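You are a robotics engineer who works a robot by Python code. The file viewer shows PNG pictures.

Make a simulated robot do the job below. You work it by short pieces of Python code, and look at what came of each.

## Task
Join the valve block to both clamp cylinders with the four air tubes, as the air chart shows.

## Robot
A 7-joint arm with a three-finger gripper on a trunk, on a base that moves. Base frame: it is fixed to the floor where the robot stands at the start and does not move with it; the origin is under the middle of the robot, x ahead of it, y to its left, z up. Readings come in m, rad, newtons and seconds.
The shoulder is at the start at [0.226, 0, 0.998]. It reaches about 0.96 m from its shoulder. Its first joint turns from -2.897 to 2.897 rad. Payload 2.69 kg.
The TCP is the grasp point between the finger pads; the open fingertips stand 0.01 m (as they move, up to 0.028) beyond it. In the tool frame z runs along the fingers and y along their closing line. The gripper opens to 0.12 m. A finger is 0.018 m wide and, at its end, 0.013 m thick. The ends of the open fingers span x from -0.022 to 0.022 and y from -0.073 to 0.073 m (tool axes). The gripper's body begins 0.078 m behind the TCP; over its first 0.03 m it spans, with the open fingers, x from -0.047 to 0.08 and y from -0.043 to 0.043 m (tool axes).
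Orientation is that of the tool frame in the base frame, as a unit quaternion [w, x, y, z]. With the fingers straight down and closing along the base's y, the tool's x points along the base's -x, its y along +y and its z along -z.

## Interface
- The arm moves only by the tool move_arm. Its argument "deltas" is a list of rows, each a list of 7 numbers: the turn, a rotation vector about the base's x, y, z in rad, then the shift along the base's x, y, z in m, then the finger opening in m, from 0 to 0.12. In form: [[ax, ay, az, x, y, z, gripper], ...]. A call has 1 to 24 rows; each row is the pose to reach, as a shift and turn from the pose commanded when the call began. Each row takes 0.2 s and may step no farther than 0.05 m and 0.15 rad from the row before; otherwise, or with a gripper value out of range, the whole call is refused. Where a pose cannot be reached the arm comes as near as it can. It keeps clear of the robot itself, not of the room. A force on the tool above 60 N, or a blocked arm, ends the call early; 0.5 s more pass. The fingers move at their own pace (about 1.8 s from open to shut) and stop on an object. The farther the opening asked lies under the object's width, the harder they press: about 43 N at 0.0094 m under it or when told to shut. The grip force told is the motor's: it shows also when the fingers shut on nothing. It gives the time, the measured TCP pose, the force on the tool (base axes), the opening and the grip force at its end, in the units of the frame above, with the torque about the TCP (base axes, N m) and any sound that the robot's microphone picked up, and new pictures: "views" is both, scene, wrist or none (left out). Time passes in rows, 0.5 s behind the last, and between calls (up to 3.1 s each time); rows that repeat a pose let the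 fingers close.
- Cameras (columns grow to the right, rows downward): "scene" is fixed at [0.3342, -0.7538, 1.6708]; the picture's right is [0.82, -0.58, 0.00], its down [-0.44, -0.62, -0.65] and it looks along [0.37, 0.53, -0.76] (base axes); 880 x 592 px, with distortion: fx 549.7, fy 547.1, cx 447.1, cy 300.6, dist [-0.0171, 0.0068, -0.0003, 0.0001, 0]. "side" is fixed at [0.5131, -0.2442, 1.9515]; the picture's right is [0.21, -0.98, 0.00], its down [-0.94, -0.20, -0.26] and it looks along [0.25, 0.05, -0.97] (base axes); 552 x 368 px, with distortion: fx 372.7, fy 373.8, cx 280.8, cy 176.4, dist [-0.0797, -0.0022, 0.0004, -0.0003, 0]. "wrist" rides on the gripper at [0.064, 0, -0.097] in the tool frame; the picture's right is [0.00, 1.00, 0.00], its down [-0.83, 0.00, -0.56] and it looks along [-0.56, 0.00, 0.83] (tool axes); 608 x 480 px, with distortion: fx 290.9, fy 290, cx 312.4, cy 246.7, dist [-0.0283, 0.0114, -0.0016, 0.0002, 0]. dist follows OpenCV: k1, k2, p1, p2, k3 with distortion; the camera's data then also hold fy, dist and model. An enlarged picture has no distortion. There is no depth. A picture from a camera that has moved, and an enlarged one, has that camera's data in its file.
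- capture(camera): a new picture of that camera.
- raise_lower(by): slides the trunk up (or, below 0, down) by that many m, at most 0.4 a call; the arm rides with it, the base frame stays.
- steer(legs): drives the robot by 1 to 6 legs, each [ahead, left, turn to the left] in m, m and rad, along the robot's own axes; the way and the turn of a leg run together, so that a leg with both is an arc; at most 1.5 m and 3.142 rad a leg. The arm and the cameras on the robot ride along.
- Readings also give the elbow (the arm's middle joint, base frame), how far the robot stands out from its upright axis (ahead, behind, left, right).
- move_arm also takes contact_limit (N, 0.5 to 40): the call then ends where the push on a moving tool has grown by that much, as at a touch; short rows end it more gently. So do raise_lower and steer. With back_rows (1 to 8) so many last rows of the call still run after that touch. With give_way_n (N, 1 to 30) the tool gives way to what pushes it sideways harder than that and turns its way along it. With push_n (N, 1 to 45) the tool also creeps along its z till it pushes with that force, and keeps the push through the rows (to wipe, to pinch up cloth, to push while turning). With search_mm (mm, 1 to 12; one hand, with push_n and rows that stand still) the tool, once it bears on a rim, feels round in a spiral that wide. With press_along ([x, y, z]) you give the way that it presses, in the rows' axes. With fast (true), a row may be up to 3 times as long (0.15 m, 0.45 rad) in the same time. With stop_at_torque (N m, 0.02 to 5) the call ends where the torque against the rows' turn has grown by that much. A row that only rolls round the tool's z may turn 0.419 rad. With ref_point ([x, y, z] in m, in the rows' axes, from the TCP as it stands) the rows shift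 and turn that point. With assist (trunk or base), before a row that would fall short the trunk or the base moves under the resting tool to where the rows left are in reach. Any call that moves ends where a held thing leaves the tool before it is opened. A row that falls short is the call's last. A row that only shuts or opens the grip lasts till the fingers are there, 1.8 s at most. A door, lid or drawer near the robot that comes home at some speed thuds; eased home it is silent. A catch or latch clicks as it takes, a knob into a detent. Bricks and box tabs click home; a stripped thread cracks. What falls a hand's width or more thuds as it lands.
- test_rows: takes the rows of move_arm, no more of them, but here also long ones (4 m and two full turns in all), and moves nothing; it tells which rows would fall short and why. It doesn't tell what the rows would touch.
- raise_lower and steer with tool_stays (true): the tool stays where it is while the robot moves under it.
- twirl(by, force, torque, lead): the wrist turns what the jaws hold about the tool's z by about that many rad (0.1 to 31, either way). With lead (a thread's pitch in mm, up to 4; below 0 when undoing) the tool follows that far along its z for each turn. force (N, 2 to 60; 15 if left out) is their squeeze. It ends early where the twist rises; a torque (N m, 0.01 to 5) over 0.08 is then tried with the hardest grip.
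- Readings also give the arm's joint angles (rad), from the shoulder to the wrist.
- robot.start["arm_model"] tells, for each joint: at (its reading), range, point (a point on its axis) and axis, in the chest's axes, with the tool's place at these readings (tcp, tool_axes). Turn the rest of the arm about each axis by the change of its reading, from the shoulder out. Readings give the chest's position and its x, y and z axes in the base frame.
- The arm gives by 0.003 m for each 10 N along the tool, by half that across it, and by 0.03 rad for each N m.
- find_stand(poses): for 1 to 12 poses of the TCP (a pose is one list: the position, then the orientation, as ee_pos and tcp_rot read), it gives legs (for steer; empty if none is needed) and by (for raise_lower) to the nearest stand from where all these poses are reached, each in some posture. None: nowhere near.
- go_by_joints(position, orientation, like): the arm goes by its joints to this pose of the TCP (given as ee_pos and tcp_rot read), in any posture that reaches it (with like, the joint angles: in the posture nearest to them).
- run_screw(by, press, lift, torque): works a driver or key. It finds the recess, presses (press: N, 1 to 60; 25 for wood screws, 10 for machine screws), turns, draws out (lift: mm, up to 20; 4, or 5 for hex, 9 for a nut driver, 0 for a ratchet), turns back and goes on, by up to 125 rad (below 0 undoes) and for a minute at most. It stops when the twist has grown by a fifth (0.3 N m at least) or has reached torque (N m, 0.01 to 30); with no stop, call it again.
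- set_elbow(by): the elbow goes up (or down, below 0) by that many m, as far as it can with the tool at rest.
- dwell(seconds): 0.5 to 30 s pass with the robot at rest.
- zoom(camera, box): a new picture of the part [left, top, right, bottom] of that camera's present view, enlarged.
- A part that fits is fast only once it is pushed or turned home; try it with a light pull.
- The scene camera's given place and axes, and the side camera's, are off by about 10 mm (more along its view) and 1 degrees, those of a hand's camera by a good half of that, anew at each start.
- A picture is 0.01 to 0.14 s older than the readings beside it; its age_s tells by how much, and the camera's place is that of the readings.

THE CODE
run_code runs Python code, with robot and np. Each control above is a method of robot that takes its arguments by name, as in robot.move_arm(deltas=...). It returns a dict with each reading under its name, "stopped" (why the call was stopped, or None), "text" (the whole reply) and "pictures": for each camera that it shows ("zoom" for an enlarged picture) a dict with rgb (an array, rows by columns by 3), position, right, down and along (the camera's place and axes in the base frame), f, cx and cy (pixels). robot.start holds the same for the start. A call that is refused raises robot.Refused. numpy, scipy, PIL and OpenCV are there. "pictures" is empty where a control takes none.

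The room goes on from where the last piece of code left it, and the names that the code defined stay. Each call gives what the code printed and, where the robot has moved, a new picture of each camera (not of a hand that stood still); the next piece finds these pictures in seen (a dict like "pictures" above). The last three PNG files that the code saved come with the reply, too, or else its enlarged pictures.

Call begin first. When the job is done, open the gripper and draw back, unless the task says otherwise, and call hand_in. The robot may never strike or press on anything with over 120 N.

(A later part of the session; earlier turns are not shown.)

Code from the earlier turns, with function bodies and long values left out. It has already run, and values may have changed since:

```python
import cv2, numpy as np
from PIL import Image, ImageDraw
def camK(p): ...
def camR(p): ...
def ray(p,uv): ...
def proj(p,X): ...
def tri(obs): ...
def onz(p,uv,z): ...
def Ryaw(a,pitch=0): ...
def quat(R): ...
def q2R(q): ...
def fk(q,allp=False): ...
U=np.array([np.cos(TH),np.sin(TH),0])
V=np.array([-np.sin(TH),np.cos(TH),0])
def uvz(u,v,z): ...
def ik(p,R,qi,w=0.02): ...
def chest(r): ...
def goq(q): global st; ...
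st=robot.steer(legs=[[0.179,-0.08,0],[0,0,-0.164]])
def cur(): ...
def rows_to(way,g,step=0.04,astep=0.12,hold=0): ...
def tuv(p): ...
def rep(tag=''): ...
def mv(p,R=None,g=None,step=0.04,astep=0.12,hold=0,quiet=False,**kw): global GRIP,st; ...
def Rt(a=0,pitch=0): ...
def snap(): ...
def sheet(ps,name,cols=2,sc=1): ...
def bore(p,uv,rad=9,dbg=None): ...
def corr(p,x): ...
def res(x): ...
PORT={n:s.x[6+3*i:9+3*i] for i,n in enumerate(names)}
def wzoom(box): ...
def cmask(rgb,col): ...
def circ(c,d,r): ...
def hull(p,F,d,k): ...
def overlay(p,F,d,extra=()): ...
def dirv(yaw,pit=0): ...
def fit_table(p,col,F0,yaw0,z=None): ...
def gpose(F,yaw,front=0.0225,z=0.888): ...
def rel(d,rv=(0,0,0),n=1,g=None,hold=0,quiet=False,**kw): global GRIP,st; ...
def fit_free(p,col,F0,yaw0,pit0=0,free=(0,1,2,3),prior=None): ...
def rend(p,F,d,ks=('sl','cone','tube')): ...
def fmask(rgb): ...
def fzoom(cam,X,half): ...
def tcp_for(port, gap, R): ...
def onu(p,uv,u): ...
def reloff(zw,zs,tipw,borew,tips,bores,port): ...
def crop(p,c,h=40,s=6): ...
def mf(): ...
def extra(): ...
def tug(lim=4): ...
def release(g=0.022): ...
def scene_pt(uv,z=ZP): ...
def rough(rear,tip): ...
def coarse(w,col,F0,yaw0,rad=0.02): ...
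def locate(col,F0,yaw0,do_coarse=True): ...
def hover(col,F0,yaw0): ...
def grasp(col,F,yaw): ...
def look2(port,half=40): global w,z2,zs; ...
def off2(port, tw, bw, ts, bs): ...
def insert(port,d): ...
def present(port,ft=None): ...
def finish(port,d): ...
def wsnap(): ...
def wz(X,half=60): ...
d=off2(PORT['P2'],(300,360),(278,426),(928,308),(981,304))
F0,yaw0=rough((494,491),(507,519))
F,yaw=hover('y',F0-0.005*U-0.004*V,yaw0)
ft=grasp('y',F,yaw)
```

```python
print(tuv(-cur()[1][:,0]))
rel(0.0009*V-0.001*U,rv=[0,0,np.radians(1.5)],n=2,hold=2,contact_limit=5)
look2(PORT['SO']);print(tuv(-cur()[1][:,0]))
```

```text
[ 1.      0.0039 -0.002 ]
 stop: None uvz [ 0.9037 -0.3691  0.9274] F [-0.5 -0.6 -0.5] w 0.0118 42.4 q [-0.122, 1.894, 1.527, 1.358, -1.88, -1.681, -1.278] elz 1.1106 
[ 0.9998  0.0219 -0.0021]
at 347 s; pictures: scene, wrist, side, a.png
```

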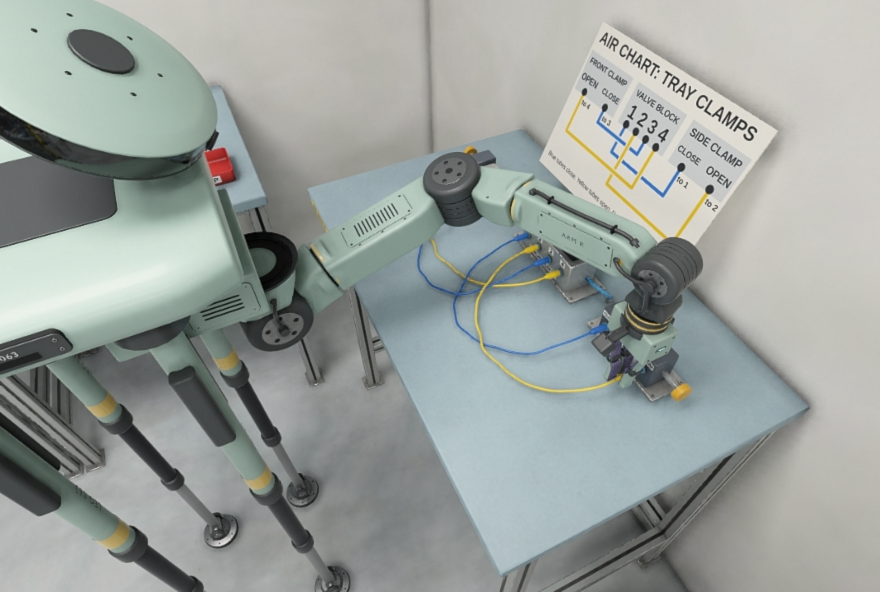

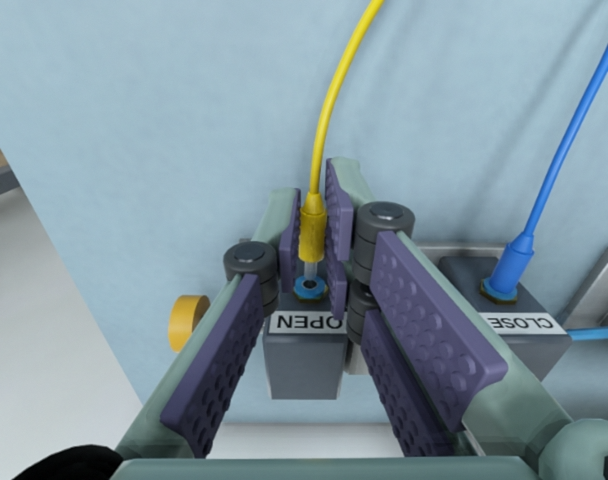

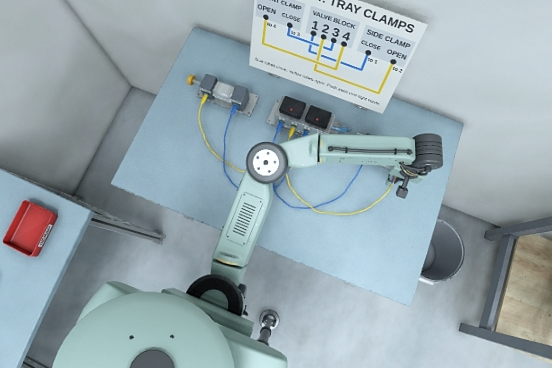

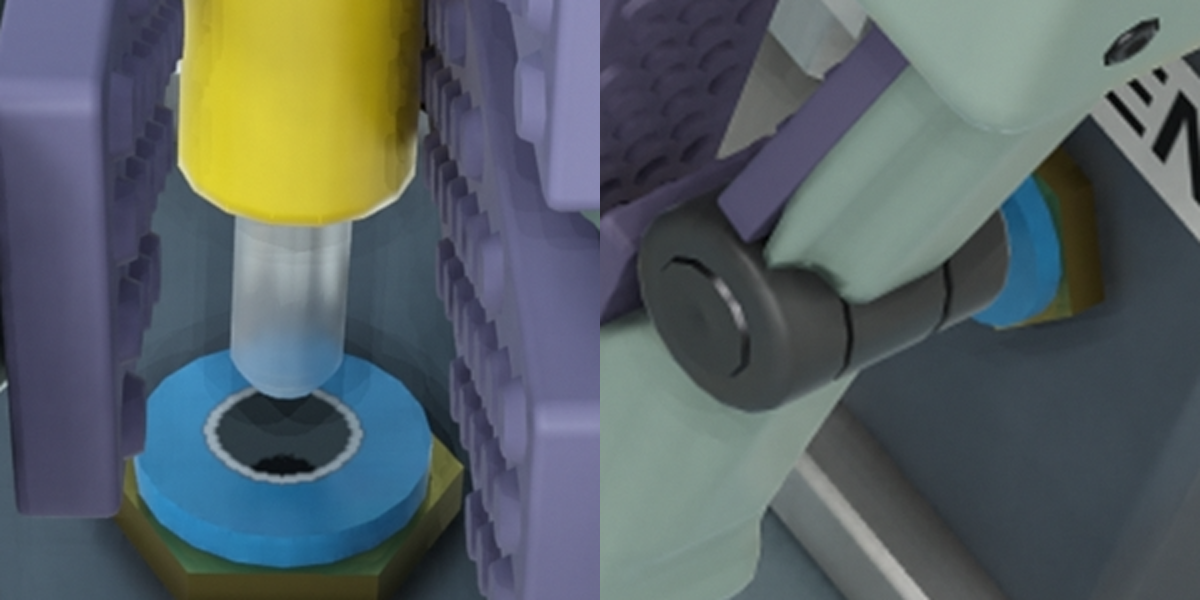

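```python
print(finish(PORT['SO'],np.array([0.0039,-0.0001,0.0])))
```

```text
offset mm [ 3.9 -0.1  0. ]
entry depth 0.0078 [-3.7 -0.9 -0.1] None []
  0.0088 [-4.6 -1.5 -0. ] None []
  0.0091 [-6.3  0.6  1.5] None []
  0.0093 [-9.4  0.8  0. ] None []
  0.0098 [-11.1   1.2   0. ] None []
  0.0106 [-13.4   1.1   1.8] None []
  0.014 [-10.3  -0.4  -0.8] None ['heard: snap']
  0.0147 [-11.1  -0.6  -0.4] None []
relaxed [ 0.9221 -0.371   0.9273] [-0.8 -2.3  0.1]
  pull [ 0.922  -0.3709  0.9272] [ 1.5 -3.6 -0.1] []
  pull [ 0.922  -0.3709  0.9271] [ 3.9 -3.1  0.2] []
  pull [ 0.9207 -0.3681  0.9272] [ 6.9 -4.9  1.8] []
back [ 0.9209 -0.368   0.9275] [ 1.6 -3.7  0.6] held
 stop: None uvz [ 0.9197 -0.3696  0.9768] F [-0.5  0.6  0.3] w 0.0224 0.1 q [-0.072, 1.943, 1.492, 1.203, -1.901, -1.773, -1.203] elz 1.1298 
True
at 365 s; pictures: scene, wrist, side, a.png
```

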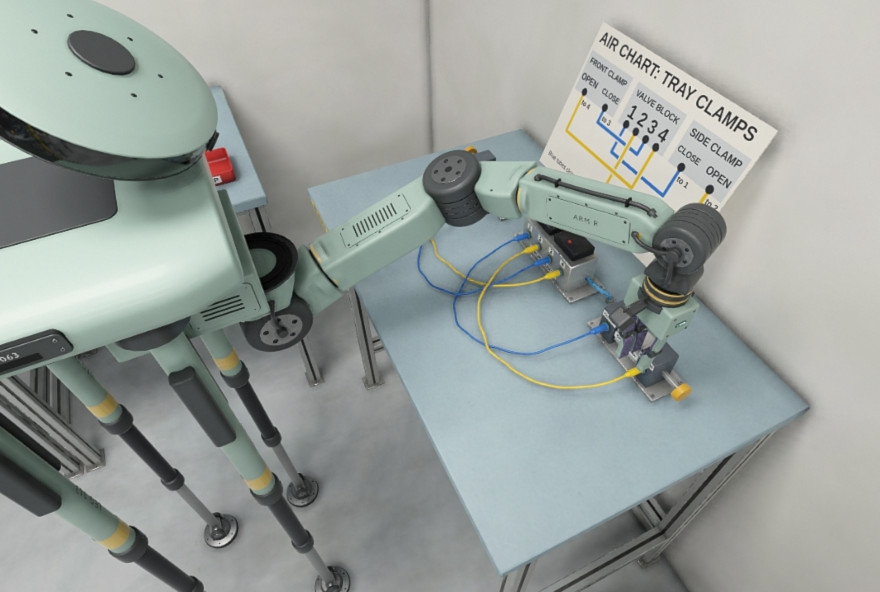

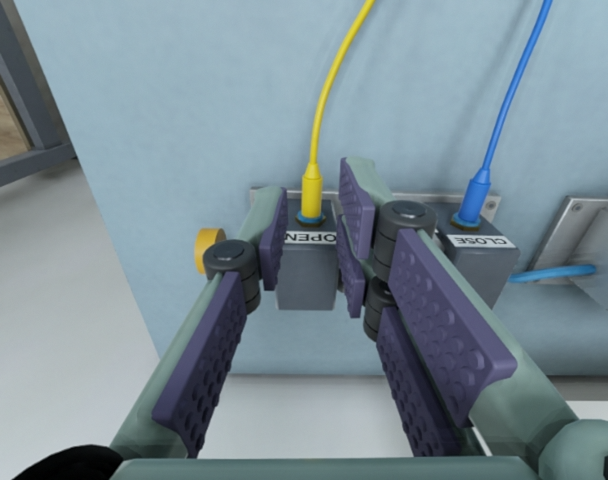

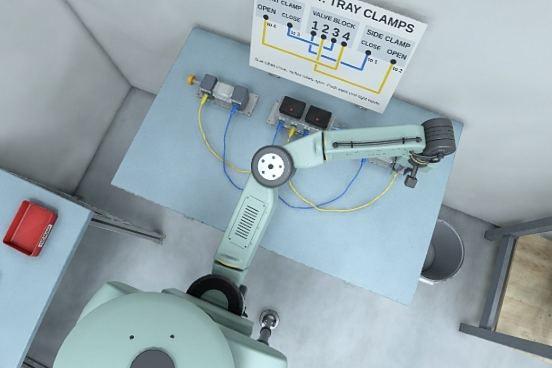

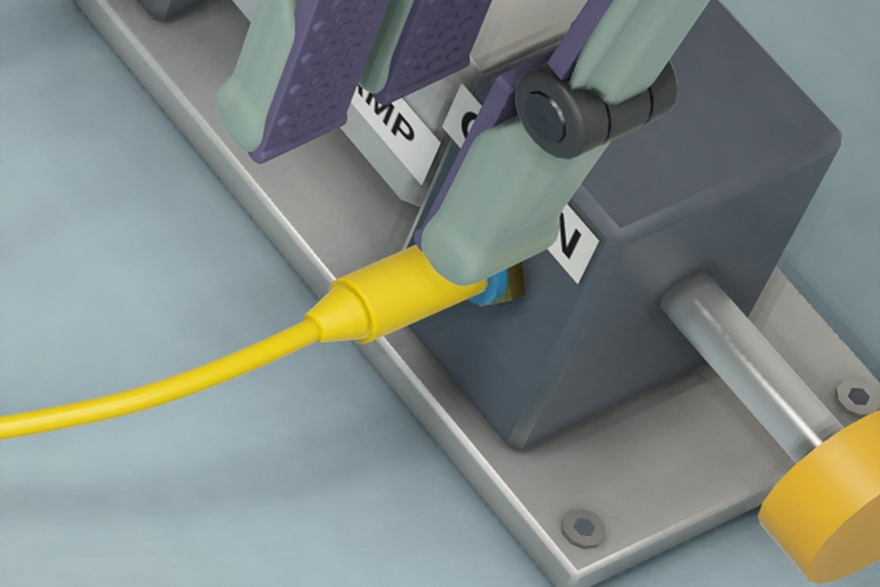

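```python
mv(uvz(0.84,-0.33,1.04),Rt(0))
mv(uvz(0.66,0.10,1.06),Rt(0),g=0.12,hold=3)
robot.dwell(seconds=3)
a=robot.zoom(camera='scene',box=[400,140,700,410])['pictures']['zoom']
Image.fromarray(a['rgb']).save('a.png')
sheet([fzoom('scene',(PORT['FO']+PORT['FC'])/2-0.01*U,32),fzoom('scene',(PORT['P2']+PORT['P3'])/2-0.01*U,36)],'b.png',2)
Image.fromarray(fzoom('scene',(PORT['SO']+PORT['SC'])/2-0.01*U,42)['rgb']).save('c.png')
```

```text
stop: None uvz [ 0.8413 -0.33    1.039 ] F [ 0.3  0.5 -0.6] w 0.0224 0.0 q [-0.257, 2.061, 1.346, 1.491, -2.049, -1.81, -1.346] elz 1.1766 
 stop: None uvz [0.6559 0.1003 1.0621] F [0.  0.3 0.4] w 0.12 0.0 q [-1.759, 1.927, 0.812, 2.129, -2.327, -1.941, -0.66] elz 1.1438
at 372 s; pictures: scene, wrist, side, a.png, b.png, c.png
```

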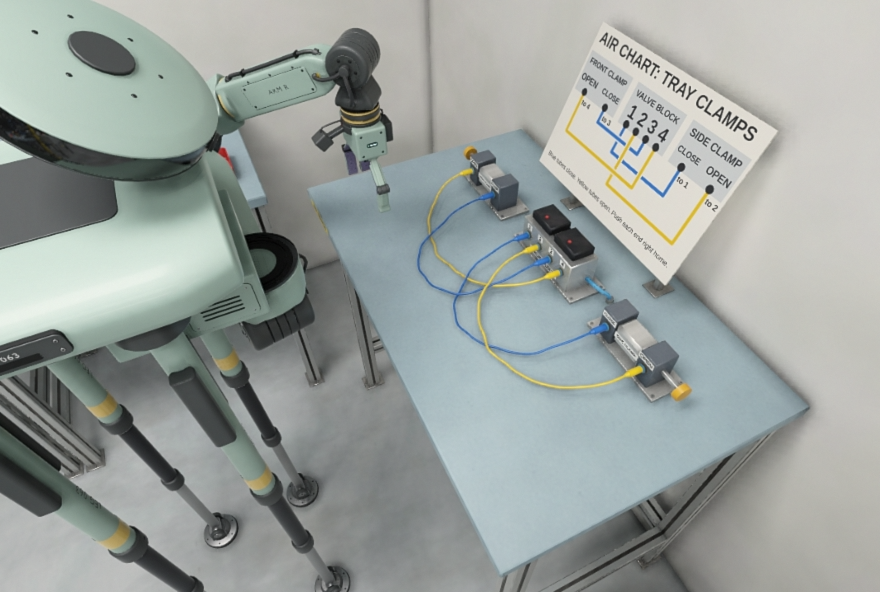

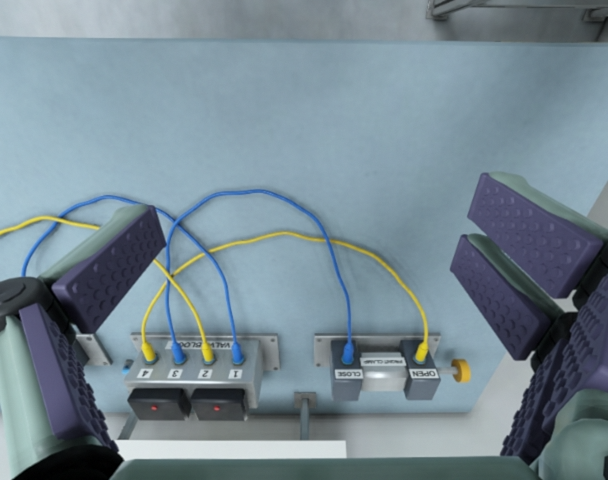

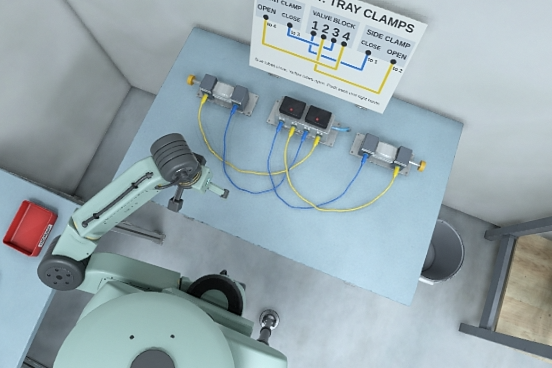

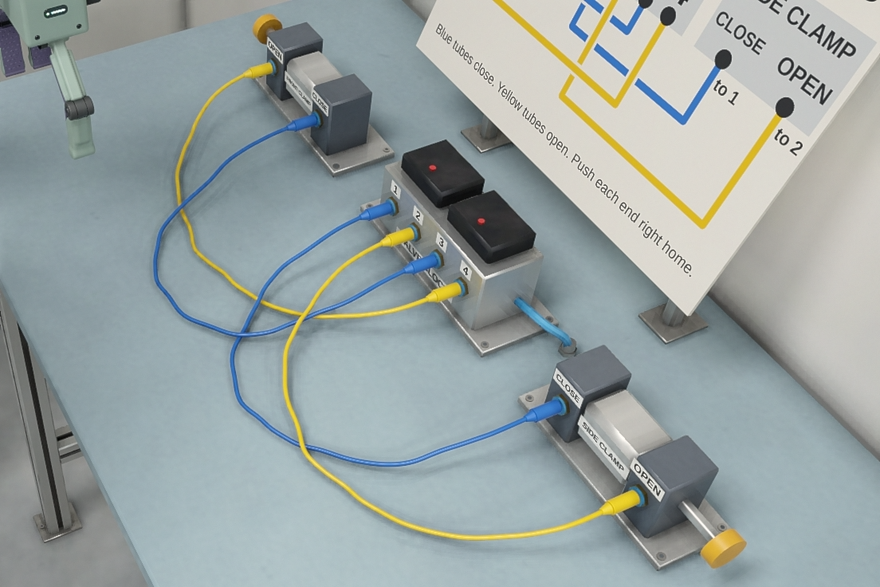

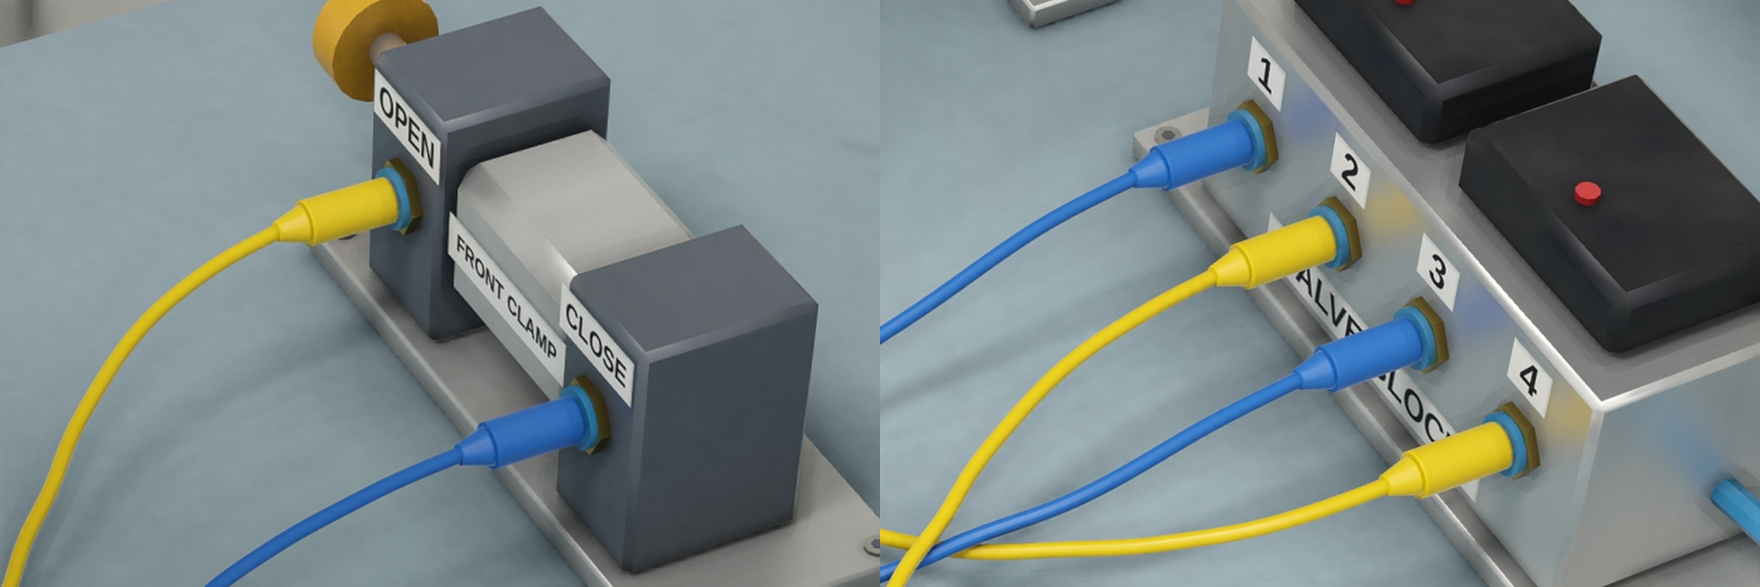

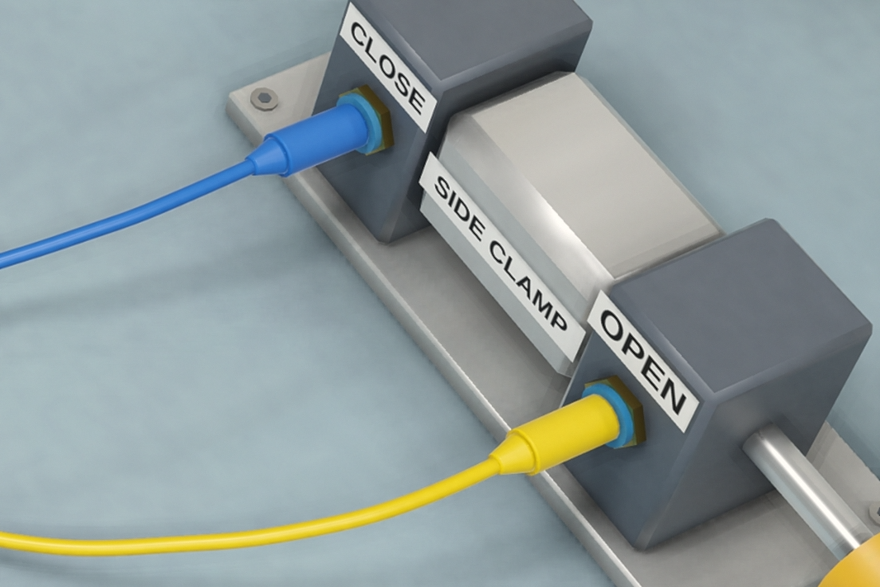

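Request:
hand_in()

```text
Handed in.
```

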